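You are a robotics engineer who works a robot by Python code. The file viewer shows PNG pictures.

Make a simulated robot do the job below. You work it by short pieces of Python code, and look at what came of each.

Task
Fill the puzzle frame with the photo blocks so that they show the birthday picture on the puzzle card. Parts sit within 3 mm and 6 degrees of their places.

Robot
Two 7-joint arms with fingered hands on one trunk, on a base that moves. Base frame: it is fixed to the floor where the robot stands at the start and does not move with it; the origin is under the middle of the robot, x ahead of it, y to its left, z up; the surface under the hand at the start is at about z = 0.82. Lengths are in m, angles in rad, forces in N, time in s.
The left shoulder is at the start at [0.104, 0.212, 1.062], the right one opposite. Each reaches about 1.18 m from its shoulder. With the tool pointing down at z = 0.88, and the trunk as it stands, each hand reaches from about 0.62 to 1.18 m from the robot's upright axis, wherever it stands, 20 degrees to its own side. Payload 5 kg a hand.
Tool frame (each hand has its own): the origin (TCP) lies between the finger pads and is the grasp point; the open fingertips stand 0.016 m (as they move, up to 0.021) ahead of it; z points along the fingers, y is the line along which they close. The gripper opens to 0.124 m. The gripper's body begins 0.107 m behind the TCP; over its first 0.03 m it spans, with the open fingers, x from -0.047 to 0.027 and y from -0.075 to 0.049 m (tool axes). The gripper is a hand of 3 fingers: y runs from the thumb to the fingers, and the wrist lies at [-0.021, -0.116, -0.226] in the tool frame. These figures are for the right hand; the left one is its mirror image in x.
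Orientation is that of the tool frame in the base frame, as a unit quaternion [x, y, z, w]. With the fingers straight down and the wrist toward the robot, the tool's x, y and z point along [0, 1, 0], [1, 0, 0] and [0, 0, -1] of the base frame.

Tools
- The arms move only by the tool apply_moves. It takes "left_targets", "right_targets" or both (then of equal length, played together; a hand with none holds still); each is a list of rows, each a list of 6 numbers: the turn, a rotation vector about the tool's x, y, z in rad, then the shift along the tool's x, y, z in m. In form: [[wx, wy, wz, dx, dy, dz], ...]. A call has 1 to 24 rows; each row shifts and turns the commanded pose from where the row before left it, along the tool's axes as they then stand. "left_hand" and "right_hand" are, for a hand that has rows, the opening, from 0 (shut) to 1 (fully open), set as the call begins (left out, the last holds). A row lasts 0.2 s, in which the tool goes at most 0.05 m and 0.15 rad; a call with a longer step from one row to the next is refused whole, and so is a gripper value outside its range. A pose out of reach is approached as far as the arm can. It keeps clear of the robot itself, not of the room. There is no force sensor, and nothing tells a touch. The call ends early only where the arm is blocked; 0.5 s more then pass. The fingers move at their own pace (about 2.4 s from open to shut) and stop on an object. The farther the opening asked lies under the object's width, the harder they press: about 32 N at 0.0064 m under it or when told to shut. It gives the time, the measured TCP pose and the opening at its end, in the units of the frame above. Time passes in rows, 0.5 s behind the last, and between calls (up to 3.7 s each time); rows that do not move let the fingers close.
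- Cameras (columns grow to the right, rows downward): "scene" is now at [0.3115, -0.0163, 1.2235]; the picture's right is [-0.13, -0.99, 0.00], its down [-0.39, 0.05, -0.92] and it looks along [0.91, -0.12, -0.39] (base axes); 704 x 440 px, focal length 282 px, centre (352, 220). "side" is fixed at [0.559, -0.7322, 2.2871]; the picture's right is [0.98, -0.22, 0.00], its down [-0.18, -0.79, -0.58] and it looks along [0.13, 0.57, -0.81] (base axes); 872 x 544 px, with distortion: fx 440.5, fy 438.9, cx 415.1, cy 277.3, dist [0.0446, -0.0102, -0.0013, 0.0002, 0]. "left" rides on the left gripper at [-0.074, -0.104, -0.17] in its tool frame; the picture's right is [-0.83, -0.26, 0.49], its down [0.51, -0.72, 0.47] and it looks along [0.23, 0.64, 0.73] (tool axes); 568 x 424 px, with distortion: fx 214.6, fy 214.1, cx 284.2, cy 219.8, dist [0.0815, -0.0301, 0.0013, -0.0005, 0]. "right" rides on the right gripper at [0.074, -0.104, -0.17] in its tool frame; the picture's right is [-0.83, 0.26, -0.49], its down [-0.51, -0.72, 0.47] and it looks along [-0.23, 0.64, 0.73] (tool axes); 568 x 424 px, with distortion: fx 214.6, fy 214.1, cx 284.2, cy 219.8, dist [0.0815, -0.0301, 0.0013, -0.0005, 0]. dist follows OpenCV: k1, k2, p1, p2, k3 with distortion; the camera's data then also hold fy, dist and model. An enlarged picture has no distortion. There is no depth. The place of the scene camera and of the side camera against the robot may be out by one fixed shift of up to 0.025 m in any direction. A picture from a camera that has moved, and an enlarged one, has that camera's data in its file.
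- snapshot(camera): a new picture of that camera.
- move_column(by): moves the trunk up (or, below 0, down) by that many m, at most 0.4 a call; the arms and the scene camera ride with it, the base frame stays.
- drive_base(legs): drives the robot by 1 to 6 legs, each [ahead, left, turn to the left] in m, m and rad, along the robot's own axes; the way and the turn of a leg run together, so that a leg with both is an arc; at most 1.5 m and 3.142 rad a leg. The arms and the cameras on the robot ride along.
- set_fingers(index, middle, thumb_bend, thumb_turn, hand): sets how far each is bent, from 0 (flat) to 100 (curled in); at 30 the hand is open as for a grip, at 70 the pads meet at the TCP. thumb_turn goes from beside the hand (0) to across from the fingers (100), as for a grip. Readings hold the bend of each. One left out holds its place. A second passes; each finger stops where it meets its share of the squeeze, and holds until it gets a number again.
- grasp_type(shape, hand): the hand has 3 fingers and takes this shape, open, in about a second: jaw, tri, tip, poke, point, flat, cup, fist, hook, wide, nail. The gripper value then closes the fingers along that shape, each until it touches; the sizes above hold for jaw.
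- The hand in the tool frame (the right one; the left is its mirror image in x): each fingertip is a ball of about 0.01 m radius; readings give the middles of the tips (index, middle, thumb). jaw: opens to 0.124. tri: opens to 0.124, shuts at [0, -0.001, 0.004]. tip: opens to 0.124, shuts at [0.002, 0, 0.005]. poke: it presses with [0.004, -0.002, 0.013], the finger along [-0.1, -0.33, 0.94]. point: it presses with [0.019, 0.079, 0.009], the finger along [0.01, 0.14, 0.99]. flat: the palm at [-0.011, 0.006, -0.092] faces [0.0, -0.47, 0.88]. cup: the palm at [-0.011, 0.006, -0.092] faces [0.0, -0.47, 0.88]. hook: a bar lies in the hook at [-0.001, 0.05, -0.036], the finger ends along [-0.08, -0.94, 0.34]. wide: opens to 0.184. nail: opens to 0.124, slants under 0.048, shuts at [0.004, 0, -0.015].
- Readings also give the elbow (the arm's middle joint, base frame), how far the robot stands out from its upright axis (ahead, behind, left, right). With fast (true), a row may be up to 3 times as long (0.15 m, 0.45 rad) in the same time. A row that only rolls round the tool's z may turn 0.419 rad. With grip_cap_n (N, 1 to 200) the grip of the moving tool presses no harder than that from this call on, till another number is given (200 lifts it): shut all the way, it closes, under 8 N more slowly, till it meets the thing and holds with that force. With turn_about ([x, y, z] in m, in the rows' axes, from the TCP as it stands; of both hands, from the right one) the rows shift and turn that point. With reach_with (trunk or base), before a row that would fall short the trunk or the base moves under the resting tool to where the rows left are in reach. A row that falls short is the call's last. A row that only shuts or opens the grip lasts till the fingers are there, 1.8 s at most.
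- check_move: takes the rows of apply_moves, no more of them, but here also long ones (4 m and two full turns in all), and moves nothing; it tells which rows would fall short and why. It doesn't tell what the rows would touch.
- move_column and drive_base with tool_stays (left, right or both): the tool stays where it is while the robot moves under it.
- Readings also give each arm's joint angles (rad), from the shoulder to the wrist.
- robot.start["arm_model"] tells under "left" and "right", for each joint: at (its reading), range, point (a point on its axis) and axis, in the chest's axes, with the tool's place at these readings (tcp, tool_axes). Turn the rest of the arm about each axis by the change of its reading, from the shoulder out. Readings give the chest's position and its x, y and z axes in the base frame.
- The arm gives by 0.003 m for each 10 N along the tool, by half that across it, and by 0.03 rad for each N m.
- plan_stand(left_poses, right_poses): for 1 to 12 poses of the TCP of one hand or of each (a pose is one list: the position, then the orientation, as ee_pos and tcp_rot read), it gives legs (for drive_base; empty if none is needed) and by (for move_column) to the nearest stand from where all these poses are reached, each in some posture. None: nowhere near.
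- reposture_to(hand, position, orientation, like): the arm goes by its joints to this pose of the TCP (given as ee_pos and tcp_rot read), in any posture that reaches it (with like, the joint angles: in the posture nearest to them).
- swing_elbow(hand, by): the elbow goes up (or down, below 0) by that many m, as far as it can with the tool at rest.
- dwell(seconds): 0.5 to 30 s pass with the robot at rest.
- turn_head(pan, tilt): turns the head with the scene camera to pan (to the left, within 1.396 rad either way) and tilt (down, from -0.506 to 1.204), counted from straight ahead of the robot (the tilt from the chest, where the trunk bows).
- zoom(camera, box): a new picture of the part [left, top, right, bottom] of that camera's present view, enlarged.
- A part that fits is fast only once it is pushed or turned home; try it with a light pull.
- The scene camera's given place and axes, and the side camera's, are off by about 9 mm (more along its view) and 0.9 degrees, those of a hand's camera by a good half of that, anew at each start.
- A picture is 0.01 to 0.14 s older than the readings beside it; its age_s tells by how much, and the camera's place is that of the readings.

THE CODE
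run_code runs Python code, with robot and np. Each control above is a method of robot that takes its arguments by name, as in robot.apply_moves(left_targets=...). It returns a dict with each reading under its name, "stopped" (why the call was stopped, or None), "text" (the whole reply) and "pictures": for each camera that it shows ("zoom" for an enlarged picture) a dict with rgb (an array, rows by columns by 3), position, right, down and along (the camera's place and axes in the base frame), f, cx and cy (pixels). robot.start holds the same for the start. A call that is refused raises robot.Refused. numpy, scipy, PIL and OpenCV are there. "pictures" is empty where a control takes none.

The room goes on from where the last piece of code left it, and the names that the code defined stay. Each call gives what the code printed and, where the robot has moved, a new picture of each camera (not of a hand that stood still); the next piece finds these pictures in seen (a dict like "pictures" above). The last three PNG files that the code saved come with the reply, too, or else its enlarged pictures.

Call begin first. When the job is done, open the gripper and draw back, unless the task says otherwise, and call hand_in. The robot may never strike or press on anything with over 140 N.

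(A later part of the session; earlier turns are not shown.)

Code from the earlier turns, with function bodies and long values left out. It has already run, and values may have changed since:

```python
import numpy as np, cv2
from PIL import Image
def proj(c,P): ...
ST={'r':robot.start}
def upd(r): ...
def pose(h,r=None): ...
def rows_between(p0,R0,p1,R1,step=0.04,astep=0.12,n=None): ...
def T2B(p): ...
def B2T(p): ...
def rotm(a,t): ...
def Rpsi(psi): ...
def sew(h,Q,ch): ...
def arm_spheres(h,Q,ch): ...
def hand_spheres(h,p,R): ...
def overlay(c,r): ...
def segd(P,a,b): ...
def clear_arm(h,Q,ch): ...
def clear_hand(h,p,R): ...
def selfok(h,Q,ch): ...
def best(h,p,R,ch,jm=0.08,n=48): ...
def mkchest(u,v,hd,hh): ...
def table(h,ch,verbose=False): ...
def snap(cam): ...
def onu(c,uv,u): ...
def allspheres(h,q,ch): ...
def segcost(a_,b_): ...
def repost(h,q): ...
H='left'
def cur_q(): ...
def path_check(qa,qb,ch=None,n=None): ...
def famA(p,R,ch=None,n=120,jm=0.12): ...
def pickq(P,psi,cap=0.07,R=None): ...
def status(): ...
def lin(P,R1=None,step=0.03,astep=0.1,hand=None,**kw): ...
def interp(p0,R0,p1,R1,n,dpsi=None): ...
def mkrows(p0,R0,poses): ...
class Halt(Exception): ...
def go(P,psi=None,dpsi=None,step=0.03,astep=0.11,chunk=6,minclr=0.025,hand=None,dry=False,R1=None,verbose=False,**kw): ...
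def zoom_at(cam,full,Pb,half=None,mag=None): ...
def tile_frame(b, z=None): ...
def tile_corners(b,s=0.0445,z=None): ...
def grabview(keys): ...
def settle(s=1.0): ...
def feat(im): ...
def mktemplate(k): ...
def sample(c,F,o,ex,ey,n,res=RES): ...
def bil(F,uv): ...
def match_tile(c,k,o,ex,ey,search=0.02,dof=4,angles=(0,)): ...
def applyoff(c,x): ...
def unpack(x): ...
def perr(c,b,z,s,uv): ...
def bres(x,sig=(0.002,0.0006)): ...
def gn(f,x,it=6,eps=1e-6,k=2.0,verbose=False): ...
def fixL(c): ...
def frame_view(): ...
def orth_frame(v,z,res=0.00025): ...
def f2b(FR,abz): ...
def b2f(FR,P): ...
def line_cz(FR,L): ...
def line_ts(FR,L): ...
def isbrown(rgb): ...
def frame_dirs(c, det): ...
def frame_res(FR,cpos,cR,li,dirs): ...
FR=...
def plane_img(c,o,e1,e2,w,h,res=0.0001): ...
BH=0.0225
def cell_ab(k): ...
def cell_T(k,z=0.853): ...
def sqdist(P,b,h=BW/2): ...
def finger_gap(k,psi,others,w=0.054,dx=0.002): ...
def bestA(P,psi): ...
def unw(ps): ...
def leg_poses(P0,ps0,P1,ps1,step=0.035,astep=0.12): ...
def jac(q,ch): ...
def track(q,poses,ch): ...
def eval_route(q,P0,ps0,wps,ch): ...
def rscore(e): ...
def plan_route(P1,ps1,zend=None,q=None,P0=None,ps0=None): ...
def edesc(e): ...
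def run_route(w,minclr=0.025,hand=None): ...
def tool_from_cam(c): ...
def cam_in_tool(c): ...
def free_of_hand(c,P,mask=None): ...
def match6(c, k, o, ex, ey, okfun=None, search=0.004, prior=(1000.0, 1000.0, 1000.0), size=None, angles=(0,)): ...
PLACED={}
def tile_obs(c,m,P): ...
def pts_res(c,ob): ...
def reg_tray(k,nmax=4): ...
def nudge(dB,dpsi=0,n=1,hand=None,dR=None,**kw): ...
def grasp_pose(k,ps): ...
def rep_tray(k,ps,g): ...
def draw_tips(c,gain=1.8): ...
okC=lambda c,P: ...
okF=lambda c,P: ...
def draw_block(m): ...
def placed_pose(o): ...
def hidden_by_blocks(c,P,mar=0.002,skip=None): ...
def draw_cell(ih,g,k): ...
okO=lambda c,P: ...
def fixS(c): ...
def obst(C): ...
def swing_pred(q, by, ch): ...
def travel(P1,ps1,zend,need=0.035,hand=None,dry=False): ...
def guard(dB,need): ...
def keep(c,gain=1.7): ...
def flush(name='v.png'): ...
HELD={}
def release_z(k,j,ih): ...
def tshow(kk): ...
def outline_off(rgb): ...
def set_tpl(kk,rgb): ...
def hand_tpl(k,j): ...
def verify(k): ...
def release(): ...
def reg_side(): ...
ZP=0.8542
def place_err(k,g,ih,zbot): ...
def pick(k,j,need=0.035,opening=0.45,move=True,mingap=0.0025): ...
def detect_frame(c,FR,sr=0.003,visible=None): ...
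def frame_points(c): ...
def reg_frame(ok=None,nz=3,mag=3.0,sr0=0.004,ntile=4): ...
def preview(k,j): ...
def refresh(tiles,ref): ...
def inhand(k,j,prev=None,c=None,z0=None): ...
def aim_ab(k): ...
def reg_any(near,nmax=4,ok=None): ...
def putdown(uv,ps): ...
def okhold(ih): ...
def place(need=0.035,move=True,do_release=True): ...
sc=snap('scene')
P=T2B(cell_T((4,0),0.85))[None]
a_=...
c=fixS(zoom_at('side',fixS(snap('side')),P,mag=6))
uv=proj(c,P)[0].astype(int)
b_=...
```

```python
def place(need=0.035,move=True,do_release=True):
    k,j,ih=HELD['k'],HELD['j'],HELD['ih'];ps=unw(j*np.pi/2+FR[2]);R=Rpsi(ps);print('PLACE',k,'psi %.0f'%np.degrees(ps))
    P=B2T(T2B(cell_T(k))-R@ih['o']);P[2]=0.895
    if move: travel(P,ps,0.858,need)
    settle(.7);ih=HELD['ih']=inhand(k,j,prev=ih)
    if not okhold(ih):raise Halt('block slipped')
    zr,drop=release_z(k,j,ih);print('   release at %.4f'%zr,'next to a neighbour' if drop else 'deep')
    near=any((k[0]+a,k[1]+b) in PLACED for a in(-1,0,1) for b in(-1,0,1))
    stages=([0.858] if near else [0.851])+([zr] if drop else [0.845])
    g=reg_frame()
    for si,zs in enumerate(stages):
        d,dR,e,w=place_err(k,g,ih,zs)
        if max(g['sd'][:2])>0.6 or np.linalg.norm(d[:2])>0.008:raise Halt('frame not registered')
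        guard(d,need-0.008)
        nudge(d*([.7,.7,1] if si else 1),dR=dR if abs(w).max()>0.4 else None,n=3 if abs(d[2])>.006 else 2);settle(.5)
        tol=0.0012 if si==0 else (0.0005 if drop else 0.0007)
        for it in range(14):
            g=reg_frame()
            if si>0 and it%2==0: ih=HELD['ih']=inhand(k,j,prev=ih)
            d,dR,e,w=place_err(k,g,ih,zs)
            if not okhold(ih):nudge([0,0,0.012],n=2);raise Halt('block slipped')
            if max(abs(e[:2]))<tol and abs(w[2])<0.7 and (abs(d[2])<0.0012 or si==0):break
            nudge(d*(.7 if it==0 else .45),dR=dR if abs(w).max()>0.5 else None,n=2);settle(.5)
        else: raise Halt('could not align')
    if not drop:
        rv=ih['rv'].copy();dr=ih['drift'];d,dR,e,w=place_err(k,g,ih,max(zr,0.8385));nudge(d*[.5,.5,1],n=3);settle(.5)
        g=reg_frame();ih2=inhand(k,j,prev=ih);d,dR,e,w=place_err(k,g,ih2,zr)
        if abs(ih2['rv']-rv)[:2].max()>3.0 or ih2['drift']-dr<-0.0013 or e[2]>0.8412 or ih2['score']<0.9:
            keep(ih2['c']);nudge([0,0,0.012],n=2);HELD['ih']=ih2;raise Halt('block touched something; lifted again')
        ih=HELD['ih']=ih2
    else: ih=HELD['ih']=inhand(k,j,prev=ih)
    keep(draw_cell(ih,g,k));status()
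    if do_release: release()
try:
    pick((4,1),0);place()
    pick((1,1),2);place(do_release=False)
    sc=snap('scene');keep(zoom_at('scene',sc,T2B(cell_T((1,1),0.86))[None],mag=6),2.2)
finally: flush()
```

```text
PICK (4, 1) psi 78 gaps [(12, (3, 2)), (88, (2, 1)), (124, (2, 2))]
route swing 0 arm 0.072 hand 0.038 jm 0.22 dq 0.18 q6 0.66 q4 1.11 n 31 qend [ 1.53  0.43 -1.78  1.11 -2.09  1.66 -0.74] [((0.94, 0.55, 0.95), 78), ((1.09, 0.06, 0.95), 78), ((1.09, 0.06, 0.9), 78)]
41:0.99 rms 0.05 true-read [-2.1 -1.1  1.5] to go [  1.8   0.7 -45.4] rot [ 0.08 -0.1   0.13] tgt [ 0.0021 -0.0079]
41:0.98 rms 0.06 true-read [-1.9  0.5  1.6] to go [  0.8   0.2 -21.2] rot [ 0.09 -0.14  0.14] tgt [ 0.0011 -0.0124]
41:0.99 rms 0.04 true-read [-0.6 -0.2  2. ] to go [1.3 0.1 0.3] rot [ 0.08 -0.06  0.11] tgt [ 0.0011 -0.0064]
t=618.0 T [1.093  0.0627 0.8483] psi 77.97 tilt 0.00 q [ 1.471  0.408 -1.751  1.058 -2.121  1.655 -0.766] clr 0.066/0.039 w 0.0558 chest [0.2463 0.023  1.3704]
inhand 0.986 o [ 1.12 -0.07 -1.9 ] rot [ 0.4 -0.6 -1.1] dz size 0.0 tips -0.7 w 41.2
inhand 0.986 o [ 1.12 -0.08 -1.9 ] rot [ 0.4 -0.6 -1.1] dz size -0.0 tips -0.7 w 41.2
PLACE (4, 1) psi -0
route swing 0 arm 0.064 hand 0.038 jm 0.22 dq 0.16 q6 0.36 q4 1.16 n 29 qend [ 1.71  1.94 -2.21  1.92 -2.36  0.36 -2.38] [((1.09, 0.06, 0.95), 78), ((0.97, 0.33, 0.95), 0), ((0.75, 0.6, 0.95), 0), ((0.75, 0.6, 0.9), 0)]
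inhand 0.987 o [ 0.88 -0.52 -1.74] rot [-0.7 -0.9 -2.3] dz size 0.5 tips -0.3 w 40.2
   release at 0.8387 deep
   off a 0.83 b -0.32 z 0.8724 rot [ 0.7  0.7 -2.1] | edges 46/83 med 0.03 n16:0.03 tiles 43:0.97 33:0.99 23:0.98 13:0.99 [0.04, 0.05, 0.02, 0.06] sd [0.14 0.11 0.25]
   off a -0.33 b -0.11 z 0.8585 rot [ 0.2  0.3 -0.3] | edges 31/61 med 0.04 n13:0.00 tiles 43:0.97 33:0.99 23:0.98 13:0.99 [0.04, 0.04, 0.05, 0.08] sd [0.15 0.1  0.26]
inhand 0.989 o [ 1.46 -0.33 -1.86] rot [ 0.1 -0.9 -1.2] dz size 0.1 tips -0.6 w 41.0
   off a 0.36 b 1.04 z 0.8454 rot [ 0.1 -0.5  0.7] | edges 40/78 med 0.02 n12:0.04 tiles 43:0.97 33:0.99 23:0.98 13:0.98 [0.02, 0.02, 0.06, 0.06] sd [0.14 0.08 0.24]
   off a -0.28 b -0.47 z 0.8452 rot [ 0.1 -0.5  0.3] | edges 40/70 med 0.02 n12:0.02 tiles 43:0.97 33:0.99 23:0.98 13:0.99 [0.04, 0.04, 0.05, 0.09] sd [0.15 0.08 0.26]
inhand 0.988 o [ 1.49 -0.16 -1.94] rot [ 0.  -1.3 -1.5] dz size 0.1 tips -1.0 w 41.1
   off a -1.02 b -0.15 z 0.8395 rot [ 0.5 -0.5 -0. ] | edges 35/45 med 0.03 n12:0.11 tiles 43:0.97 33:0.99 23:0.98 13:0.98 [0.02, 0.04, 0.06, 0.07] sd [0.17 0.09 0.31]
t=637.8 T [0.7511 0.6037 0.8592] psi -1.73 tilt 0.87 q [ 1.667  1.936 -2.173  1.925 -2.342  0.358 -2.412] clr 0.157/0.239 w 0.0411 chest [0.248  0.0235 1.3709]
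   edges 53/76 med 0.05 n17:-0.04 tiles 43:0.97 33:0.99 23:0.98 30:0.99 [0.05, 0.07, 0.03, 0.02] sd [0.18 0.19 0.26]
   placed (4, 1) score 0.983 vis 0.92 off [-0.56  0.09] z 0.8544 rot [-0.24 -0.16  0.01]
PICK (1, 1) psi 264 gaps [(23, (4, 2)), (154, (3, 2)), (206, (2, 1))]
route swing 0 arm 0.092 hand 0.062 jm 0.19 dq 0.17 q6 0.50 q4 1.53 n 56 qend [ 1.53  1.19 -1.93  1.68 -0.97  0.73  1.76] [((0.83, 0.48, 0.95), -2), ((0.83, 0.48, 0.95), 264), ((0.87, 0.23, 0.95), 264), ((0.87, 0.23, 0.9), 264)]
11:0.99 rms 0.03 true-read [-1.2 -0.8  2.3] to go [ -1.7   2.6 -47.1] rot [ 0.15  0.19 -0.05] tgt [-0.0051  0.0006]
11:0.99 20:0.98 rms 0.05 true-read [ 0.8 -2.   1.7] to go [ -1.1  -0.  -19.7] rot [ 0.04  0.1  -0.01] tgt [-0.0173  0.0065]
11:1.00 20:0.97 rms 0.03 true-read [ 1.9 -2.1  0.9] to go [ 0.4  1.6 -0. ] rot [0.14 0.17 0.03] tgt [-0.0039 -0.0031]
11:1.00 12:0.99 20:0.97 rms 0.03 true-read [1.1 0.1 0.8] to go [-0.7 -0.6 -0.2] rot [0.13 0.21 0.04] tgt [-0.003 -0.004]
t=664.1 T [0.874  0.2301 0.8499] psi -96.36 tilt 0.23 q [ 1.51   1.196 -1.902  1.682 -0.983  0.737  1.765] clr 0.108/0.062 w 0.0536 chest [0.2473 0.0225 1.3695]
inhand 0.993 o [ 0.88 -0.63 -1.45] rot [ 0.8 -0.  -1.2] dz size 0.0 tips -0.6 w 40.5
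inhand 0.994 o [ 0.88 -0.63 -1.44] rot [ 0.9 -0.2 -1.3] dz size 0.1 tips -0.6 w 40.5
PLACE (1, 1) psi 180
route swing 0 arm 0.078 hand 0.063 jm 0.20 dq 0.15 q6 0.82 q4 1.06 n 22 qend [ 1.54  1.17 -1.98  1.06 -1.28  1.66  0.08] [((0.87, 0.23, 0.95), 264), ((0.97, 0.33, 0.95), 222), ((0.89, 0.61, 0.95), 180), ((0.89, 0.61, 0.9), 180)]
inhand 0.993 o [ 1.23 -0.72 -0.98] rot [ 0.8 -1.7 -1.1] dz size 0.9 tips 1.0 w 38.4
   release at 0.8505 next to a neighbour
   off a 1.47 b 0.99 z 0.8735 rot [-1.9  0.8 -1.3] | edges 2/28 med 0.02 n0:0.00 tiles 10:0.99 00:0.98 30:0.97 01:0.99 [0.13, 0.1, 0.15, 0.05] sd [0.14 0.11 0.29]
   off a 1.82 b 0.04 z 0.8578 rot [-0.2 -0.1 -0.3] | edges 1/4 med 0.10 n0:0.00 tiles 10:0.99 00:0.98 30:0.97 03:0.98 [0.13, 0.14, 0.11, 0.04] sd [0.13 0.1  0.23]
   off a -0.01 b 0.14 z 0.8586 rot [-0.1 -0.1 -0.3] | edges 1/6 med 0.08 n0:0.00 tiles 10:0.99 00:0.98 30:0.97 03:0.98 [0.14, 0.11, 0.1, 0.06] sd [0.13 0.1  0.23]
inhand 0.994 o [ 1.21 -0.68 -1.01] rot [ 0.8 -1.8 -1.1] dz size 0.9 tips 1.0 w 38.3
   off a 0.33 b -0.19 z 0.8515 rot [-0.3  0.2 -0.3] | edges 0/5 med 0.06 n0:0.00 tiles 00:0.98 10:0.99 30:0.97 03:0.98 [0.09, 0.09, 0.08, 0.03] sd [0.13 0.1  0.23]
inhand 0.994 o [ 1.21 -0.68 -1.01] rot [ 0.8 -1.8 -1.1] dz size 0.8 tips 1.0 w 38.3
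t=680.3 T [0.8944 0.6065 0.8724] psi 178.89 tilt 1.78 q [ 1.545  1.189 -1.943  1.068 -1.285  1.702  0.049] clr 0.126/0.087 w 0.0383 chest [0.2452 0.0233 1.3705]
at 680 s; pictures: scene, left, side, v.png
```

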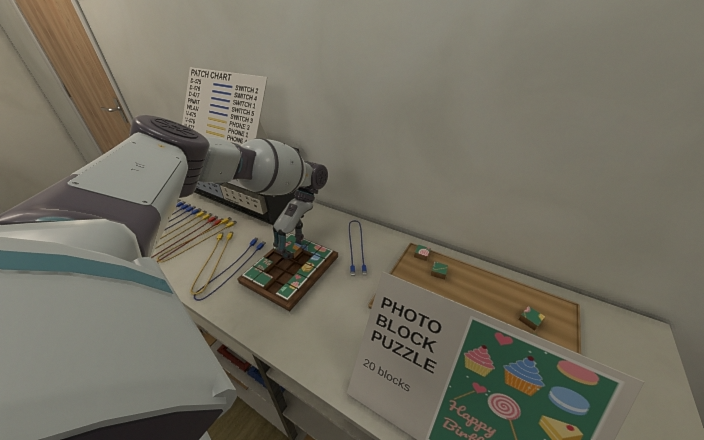

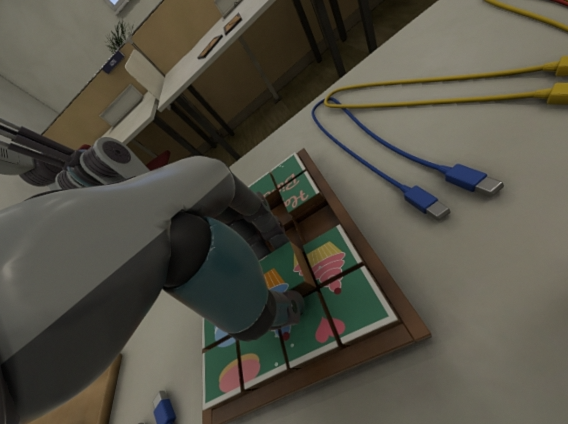

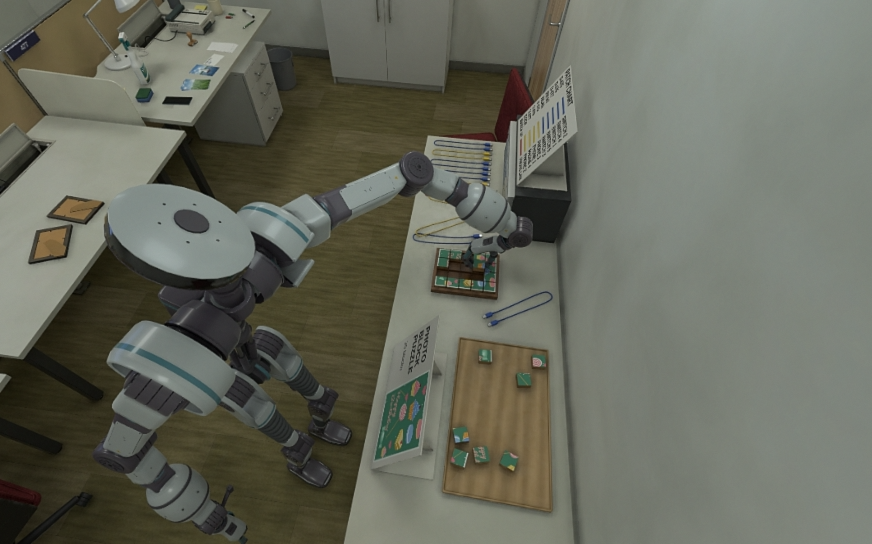

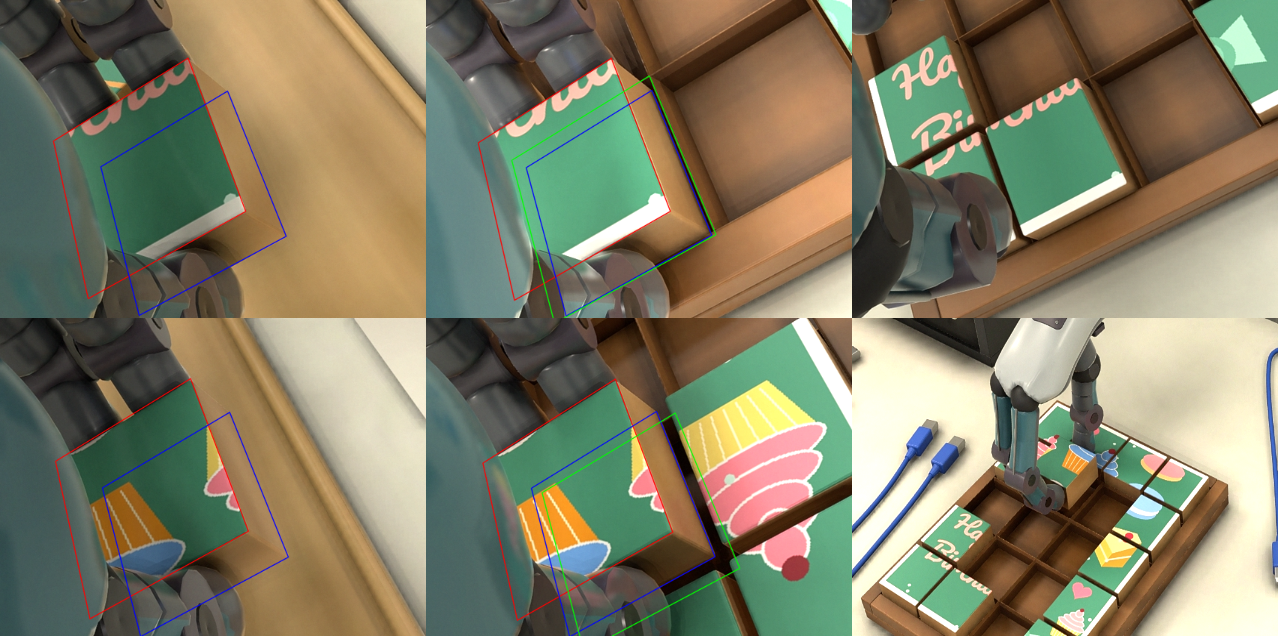

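```python
def release_z(k,j,ih):
    ydir={0:(-1,0),1:(0,-1),2:(1,0),3:(0,1)}[j]
    nf=(k[0]+ydir[0],k[1]+ydir[1]) in PLACED;nt=(k[0]-ydir[0],k[1]-ydir[1]) in PLACED
    zs=[0.837];bot=ih['o']+BH*ih['R'][:,2]
    for t,nb in (([-.0085,.032,.0053],nf),([.015,.032,.0053],nf),([0,-.034,.004],nt)):
        h=(bot-np.array(t))@ih['R'][:,2]-0.0100      # ball underside above the block's underside
        zs.append((ZP+0.0003 if nb else FR[9]+0.0007)-h)
    return max(zs),nf or nt
def finish_drop():
    k,j,ih=HELD['k'],HELD['j'],HELD['ih'];zs,_=release_z(k,j,ih);print('release at',zs)
    for it in range(14):
        g=reg_frame();d,dR,e,w=place_err(k,g,ih,zs)
        if max(abs(e[:2]))<0.0005 and abs(w[2])<0.7 and abs(d[2])<0.0009:break
        nudge(d*[.45,.45,.9 if abs(d[2])>.002 else .5],dR=dR if abs(w).max()>0.5 else None,n=2);settle(.5)
    else: raise Halt('could not align')
    ih=inhand(k,j,prev=ih);keep(draw_cell(ih,g,k))
try:
    finish_drop();release()
finally: flush()
```

```text
release at 0.847499469999681
   off a 0.33 b -0.19 z 0.8515 rot [-0.3  0.2 -0.3] | edges 0/5 med 0.05 n0:0.00 tiles 00:0.98 10:0.99 30:0.97 03:0.98 [0.09, 0.09, 0.08, 0.03] sd [0.13 0.1  0.23]
   off a 0.54 b -0.12 z 0.8511 rot [-0.4  0.7 -0.3] | edges 0/29 med 0.03 n0:0.00 tiles 10:0.99 00:0.98 30:0.97 03:0.98 [0.16, 0.16, 0.11, 0.05] sd [0.12 0.07 0.2 ]
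   off a 0.88 b -0.58 z 0.8510 rot [-0.   0.7  0.3] | edges 0/32 med 0.03 n0:0.00 tiles 10:0.99 00:0.98 30:0.97 03:0.98 [0.14, 0.14, 0.06, 0.06] sd [0.12 0.07 0.19]
   off a 1.08 b -0.85 z 0.8509 rot [-0.2  0.5  0. ] | edges 0/33 med 0.02 n0:0.00 tiles 10:0.99 00:0.98 30:0.97 03:0.98 [0.16, 0.14, 0.06, 0.05] sd [0.12 0.07 0.19]
   off a 1.08 b -1.17 z 0.8507 rot [ 0.1  0.7 -0.2] | edges 1/5 med 0.05 n0:0.00 tiles 10:0.99 00:0.98 30:0.97 03:0.98 [0.12, 0.12, 0.07, 0.03] sd [0.13 0.09 0.22]
   off a 1.33 b -0.55 z 0.8505 rot [ 0.2  0.5 -0.2] | edges 0/5 med 0.06 n0:0.00 tiles 10:0.99 00:0.98 30:0.97 03:0.98 [0.15, 0.1, 0.1, 0.04] sd [0.13 0.1  0.23]
   off a 1.40 b -0.44 z 0.8502 rot [ 0.1  1.  -0.2] | edges 0/5 med 0.07 n0:0.00 tiles 10:0.99 00:0.98 30:0.97 03:0.98 [0.12, 0.09, 0.06, 0.05] sd [0.13 0.1  0.23]
   off a 1.18 b -0.29 z 0.8504 rot [-0.5  0.4  0.3] | edges 0/34 med 0.02 n0:0.00 tiles 10:0.99 00:0.98 30:0.97 03:0.98 [0.13, 0.14, 0.09, 0.04] sd [0.12 0.07 0.19]
   off a 1.30 b -0.60 z 0.8502 rot [ 0.1  0.4 -0.2] | edges 1/5 med 0.11 n0:0.00 tiles 10:0.99 00:0.98 30:0.97 03:0.98 [0.12, 0.09, 0.1, 0.06] sd [0.13 0.09 0.22]
   off a 1.22 b -0.61 z 0.8500 rot [ 0.1  0.8 -0.2] | edges 1/5 med 0.11 n0:0.00 tiles 00:0.98 10:0.99 30:0.97 03:0.98 [0.11, 0.11, 0.09, 0.03] sd [0.13 0.09 0.22]
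   off a 0.84 b -1.20 z 0.8502 rot [-0.   0.4 -0. ] | edges 0/27 med 0.04 n0:0.00 tiles 10:0.99 00:0.98 30:0.97 03:0.98 [0.14, 0.16, 0.09, 0.07] sd [0.12 0.08 0.2 ]
   off a 0.75 b -0.65 z 0.8498 rot [ 0.   0.6 -0. ] | edges 0/5 med 0.04 n0:0.00 tiles 10:0.99 00:0.98 30:0.97 03:0.98 [0.11, 0.11, 0.09, 0.02] sd [0.13 0.09 0.23]
STOPPED: stopped in row 2 (left hand): the arm was blocked; the commanded pose is now the measured one
Traceback (most recent call last):
  File "code70", line 19, in <module>
    finish_drop();release()
    ~~~~~~~~~~~^^
  File "code70", line 15, in finish_drop
    nudge(d*[.45,.45,.9 if abs(d[2])>.002 else .5],dR=dR if abs(w).max()>0.5 else None,n=2);settle(.5)
    ~~~~~^^^^^^^^^^^^^^^^^^^^^^^^^^^^^^^^^^^^^^^^^^^^^^^^^^^^^^^^^^^^^^^^^^^^^^^^^^^^^^^^^^
  File "code40", line 84, in nudge
    if r['stopped']:raise Halt(r['stopped'])
                    ^^^^^^^^^^^^^^^^^^^^^^^^
Halt: stopped in row 2 (left hand): the arm was blocked; the commanded pose is now the measured one
at 694 s; pictures: scene, right, left, side, 1736_zoom.png, 1737_zoom.png, 1738_zoom.png
```

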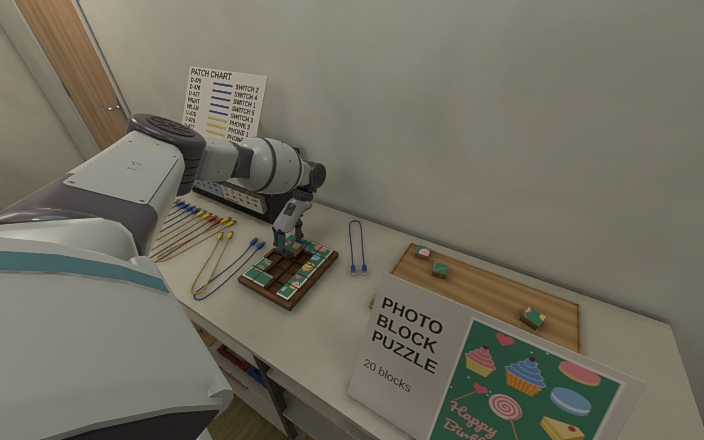

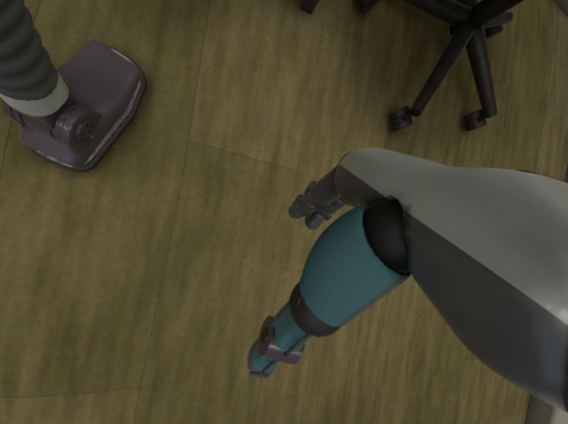

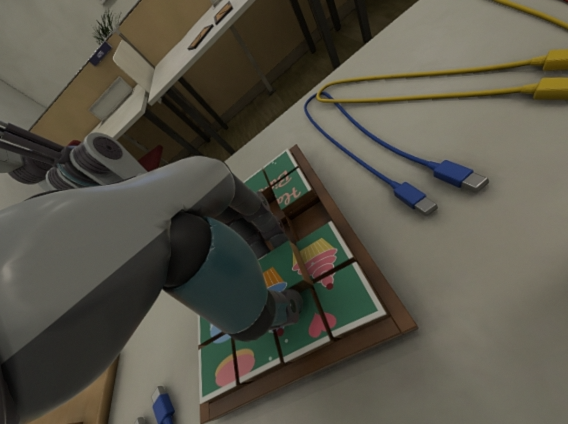

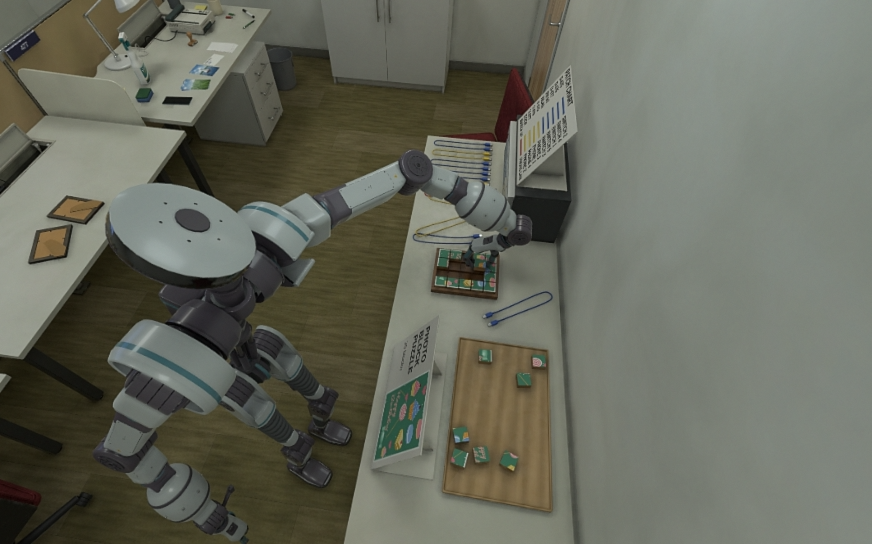

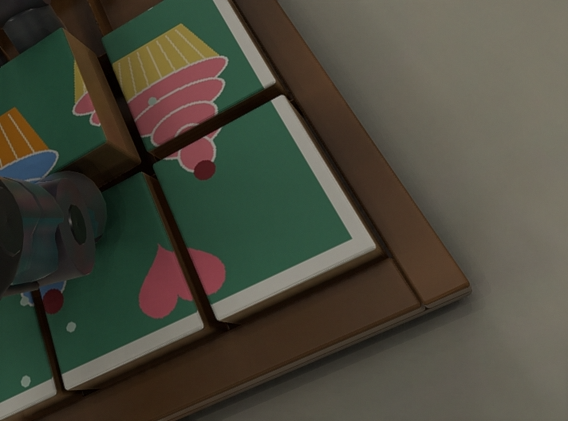

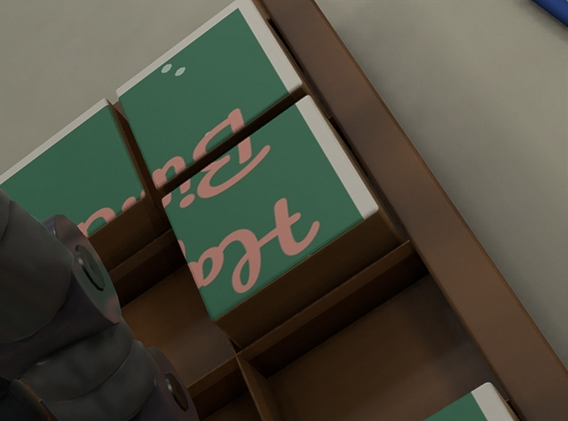

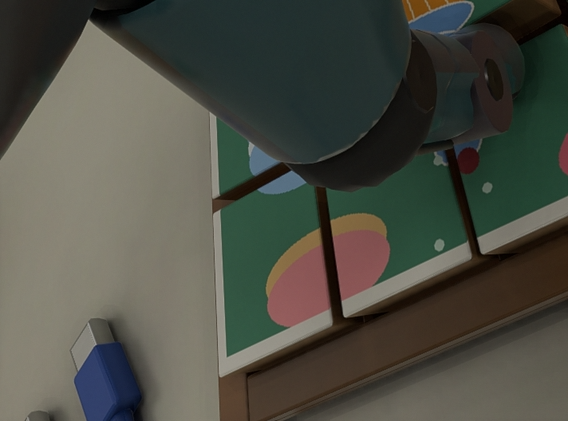

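```python
status();print(ST['r']['text'][:300])
LAG={'v':np.zeros(3)}
def nudge(dB,dpsi=0,n=1,hand=None,dR=None,**kw):
    p,R=pose(H);R1=rotm([0,0,1],dpsi)@R if dR is None else dR@R;dB=np.array(dB,float)
    a=dict(left_targets=rows_between(p,R,p+dB,R1,n=n),**kw)
    if hand is not None:a['left_hand']=hand
    r=upd(robot.apply_moves(**a))
    if r['stopped']:LAG['v']=np.zeros(3);raise Halt(r['stopped'])
    LAG['v']=LAG['v']+dB-(pose(H)[0]-p)
    if LAG['v'][2]<-0.004 or np.linalg.norm(LAG['v'][:2])>0.007:
        back=-LAG['v']+[0,0,0.003];p,R=pose(H);upd(robot.apply_moves(left_targets=rows_between(p,R,p+back,R,n=2)))
        s='hand does not follow (lag %s mm); backed off'%(LAG['v']*1e3).round(1);LAG['v']=np.zeros(3);raise Halt(s)
    return r
_travel=travel
def travel(*a,**k):
    out=_travel(*a,**k);LAG['v']=np.zeros(3);return out
nudge([0,0,0.008],n=2);settle(.6);LAG['v']=np.zeros(3);status()
k,j=HELD['k'],HELD['j'];ih=HELD['ih']=inhand(k,j,prev=HELD['ih']);g=reg_frame();d,dR,e,w=place_err(k,g,ih,0.852);keep(draw_cell(ih,g,k));print(ST['r']['left_fingertips'])
cs_,FS=reg_side();keep(cs_)
sc=snap('scene');keep(zoom_at('scene',sc,T2B(cell_T((1,1),0.86))[None],mag=6),2.2);flush()
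```

```text
t=694.3 T [0.8998 0.6113 0.8705] psi 178.60 tilt 2.31 q [ 1.559  1.196 -1.955  1.07  -1.283  1.672  0.033] clr 0.119/0.081 w 0.0392 chest [0.2453 0.0269 1.3691]
time_s: 694.3
left_ee_pos: [1.0573, 0.2556, 0.8705]
left_tcp_rot: [-0.559, 0.829, -0.018, -0.009]
left_grip_width: 0.0392
left_shape: jaw
left_bend: [57.0, 57.0, 57.0, 100.0]
left_fingertips: [[-0.0083, 0.0286, 0.0053], [0.0161, 0.0301, 0.0057], [0.001, -0.0287, 0.0024]]
left_joint angles: [1.559, 1
t=696.7 T [0.8977 0.6105 0.8716] psi 178.57 tilt 2.17 q [ 1.546  1.176 -1.958  1.038 -1.272  1.698  0.019] clr 0.121/0.082 w 0.0391 chest [0.2465 0.0234 1.3706]
inhand 0.994 o [ 1.86  0.01 -1.12] rot [ 1.  -1.7 -1.6] dz size 0.6 tips 0.6 w 39.1
   off a 3.48 b 2.30 z 0.8511 rot [ 0.3  0.3 -0.5] | edges 0/0 med 0.00 n0:0.00 tiles 00:0.98 10:0.99 30:0.98 03:0.98 [0.21, 0.29, 0.43, 0.1] sd [0.13 0.1  0.23]
[[-0.0083, 0.0286, 0.0053], [0.0161, 0.0301, 0.0057], [0.0, -0.0302, 0.0034]]
side: frame shift [ 0.06 -0.6   0.03] n 114 med 0.12
at 697 s; pictures: scene, right, side, v.png
```

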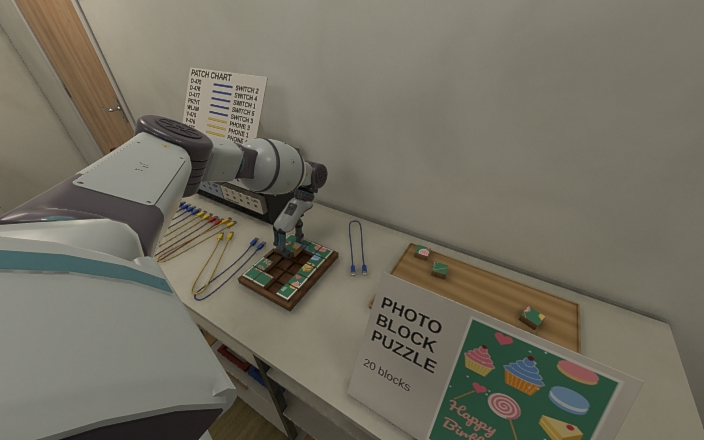

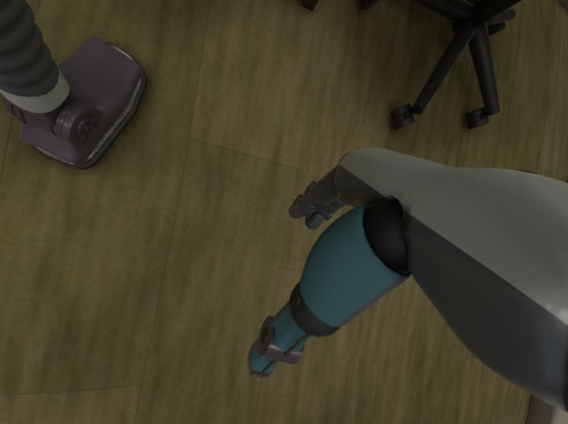

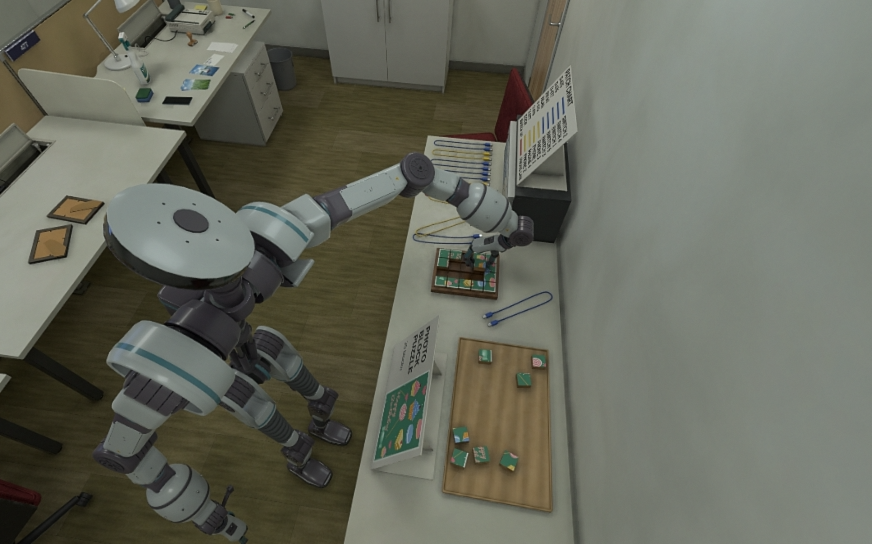

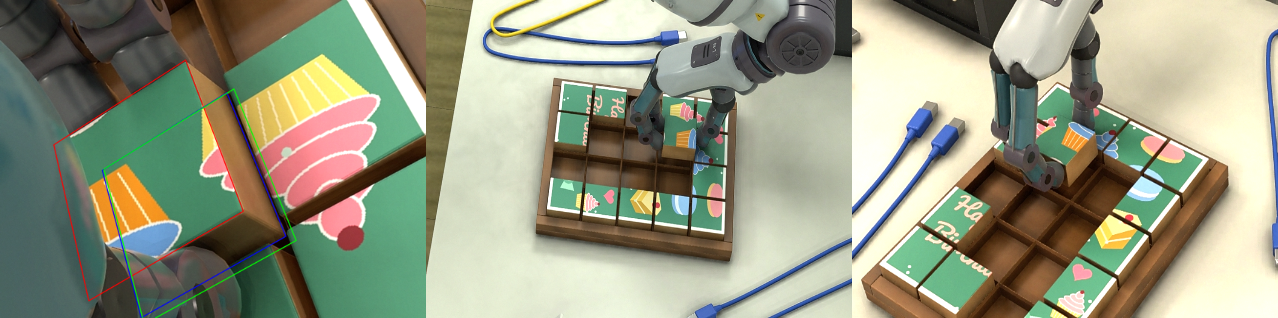

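```python
for i in range(2):
    nudge([0,0,0.008],n=2);settle(.6);LAG['v']=np.zeros(3);status()
    g=reg_frame();d,dR,e,w=place_err(k,g,ih,0.858)
ih=HELD['ih']=inhand(k,j,prev=HELD['ih']);keep(draw_cell(ih,g,k));flush();print(ST['r']['left_fingertips'])
```

```text
t=698.9 T [0.8981 0.6113 0.8814] psi 178.57 tilt 2.34 q [ 1.557  1.182 -1.953  1.044 -1.278  1.717  0.021] clr 0.121/0.081 w 0.039 chest [0.2468 0.0238 1.3705]
   off a 3.84 b 3.30 z 0.8591 rot [ 0.3  0.1 -0.4] | edges 0/5 med 0.16 n0:0.00 tiles 00:0.98 10:0.99 30:0.97 03:0.98 [0.4, 0.53, 0.13, 0.13] sd [0.14 0.11 0.24]
t=700.6 T [0.8975 0.6118 0.8884] psi 178.57 tilt 2.34 q [ 1.569  1.19  -1.95   1.054 -1.283  1.73   0.026] clr 0.122/0.081 w 0.039 chest [0.2468 0.0238 1.3705]
   off a 3.80 b 3.29 z 0.8671 rot [ 0.4  0.1 -0.3] | edges 0/6 med 0.25 n0:0.00 tiles 10:0.99 00:0.98 30:0.97 40:0.97 [0.41, 0.1, 0.13, 0.08] sd [0.19 0.13 0.39]
inhand 0.993 o [ 1.99  0.08 -1.09] rot [ 1.  -1.6 -1.4] dz size 0.7 tips 0.7 w 39.0
[[-0.0083, 0.0286, 0.0053], [0.0161, 0.0301, 0.0057], [0.0009, -0.03, 0.0029]]
at 701 s; pictures: scene, left, side, v.png
```

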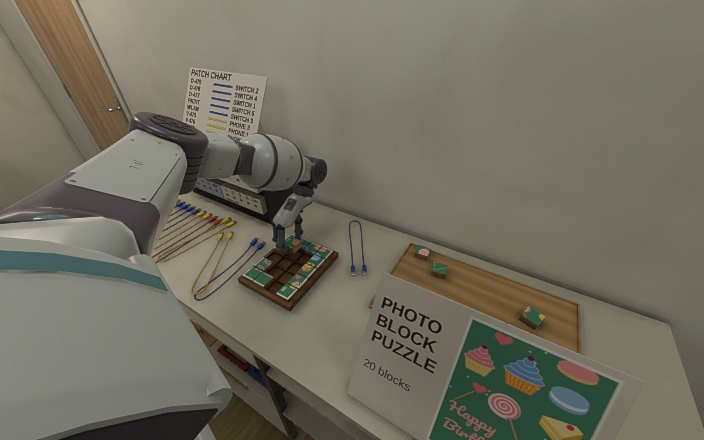

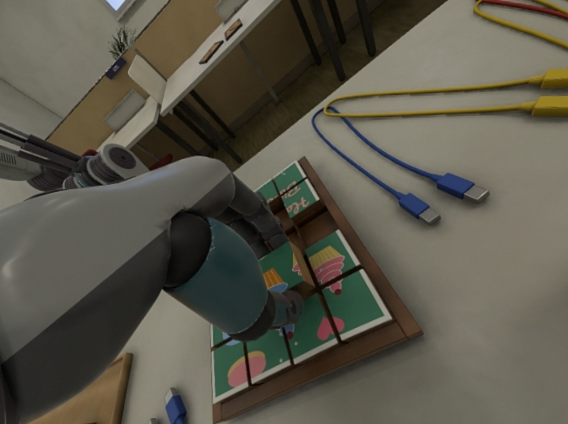

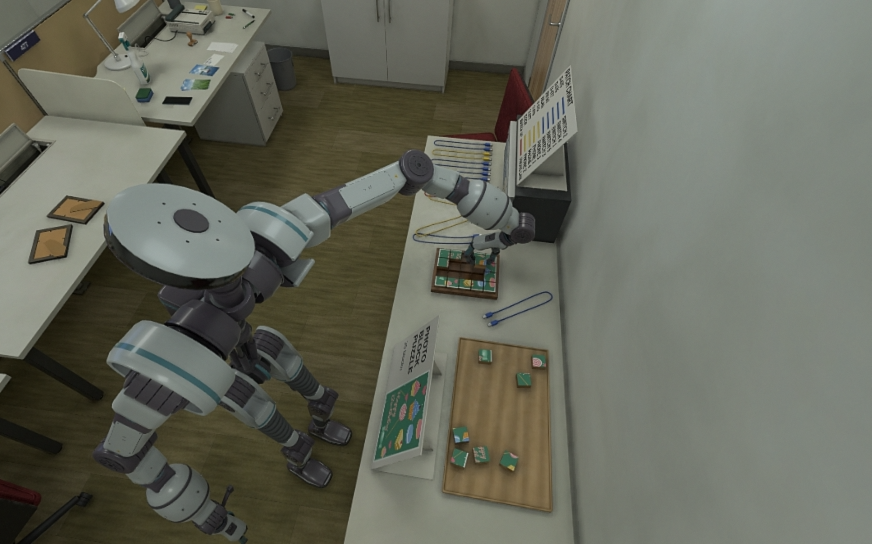

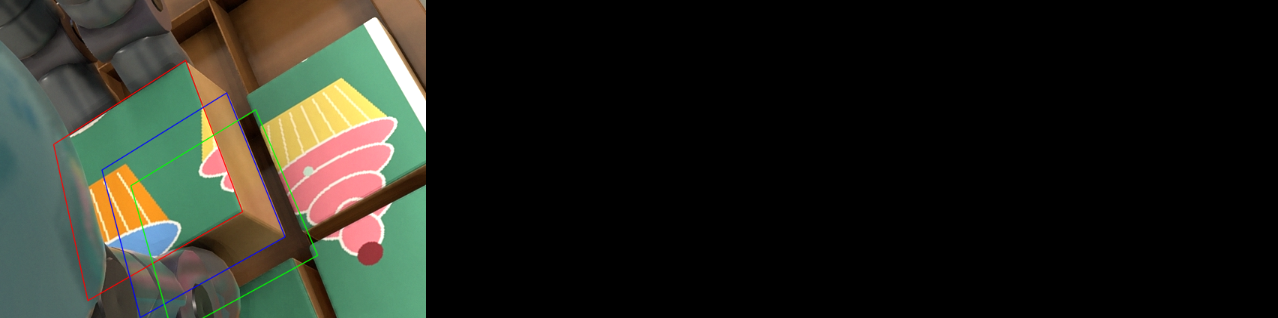

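```python
def release_z(k,j,ih):
    ydir={0:(-1,0),1:(0,-1),2:(1,0),3:(0,1)}[j]
    nf=(k[0]+ydir[0],k[1]+ydir[1]) in PLACED;nt=(k[0]-ydir[0],k[1]-ydir[1]) in PLACED
    zs=[0.837];bot=ih['o']+BH*ih['R'][:,2]
    for t,nb in (([-.0085,.028,.0188],nf),([.015,.028,.0188],nf),([0,-.030,.0182],nt)):
        h=(bot-np.array(t))@ih['R'][:,2]
        zs.append((ZP+0.0009 if nb else FR[9])-h)
    return max(zs),nf or nt
try:
    place(move=False)
finally: flush()
```

```text
PLACE (1, 1) psi 180
inhand 0.993 o [ 1.99  0.08 -1.09] rot [ 1.  -1.7 -1.4] dz size 0.7 tips 0.7 w 39.0
   release at 0.8524 next to a neighbour
   off a 3.72 b 3.15 z 0.8670 rot [ 0.4  0.1 -0.1] | edges 0/6 med 0.25 n0:0.00 tiles 10:0.99 00:0.98 30:0.97 40:0.97 [0.39, 0.1, 0.11, 0.07] sd [0.19 0.13 0.39]
   off a 0.11 b -0.26 z 0.8590 rot [ 0.4  0.1 -0.2] | edges 0/5 med 0.20 n0:0.00 tiles 10:0.99 00:0.98 30:0.97 03:0.98 [0.53, 0.38, 0.19, 0.11] sd [0.13 0.1  0.24]
inhand 0.994 o [ 1.99  0.08 -1.09] rot [ 1.  -1.7 -1.4] dz size 0.7 tips 0.7 w 39.0
   off a -0.52 b -1.01 z 0.8519 rot [ 0.3  0.2 -0.2] | edges 0/5 med 0.16 n0:0.00 tiles 10:0.99 00:0.98 30:0.97 03:0.98 [0.48, 0.35, 0.16, 0.11] sd [0.13 0.1  0.23]
   off a 0.28 b -0.48 z 0.8518 rot [ 0.3  0.2 -0.2] | edges 0/5 med 0.19 n0:0.00 tiles 10:0.99 00:0.98 30:0.97 03:0.98 [0.48, 0.34, 0.16, 0.12] sd [0.13 0.1  0.23]
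inhand 0.994 o [ 1.99  0.08 -1.1 ] rot [ 1.  -1.7 -1.4] dz size 0.7 tips 0.7 w 39.0
t=705.2 T [0.8951 0.6078 0.8729] psi 178.57 tilt 2.34 q [ 1.543  1.182 -1.948  1.054 -1.278  1.705  0.03 ] clr 0.125/0.085 w 0.039 chest [0.2467 0.0237 1.3705]
   edges 19/28 med 0.12 n0:0.00 tiles 10:0.99 01:0.99 00:0.98 30:0.98 [0.43, 0.22, 0.27, 0.12] sd [0.2  0.19 0.3 ]
   placed (1, 1) score 0.992 vis 0.99 off [ 0.14 -0.97] z 0.8542 rot [ 0.03 -0.09 -0.12]
at 710 s; pictures: scene, left, side, v.png
```

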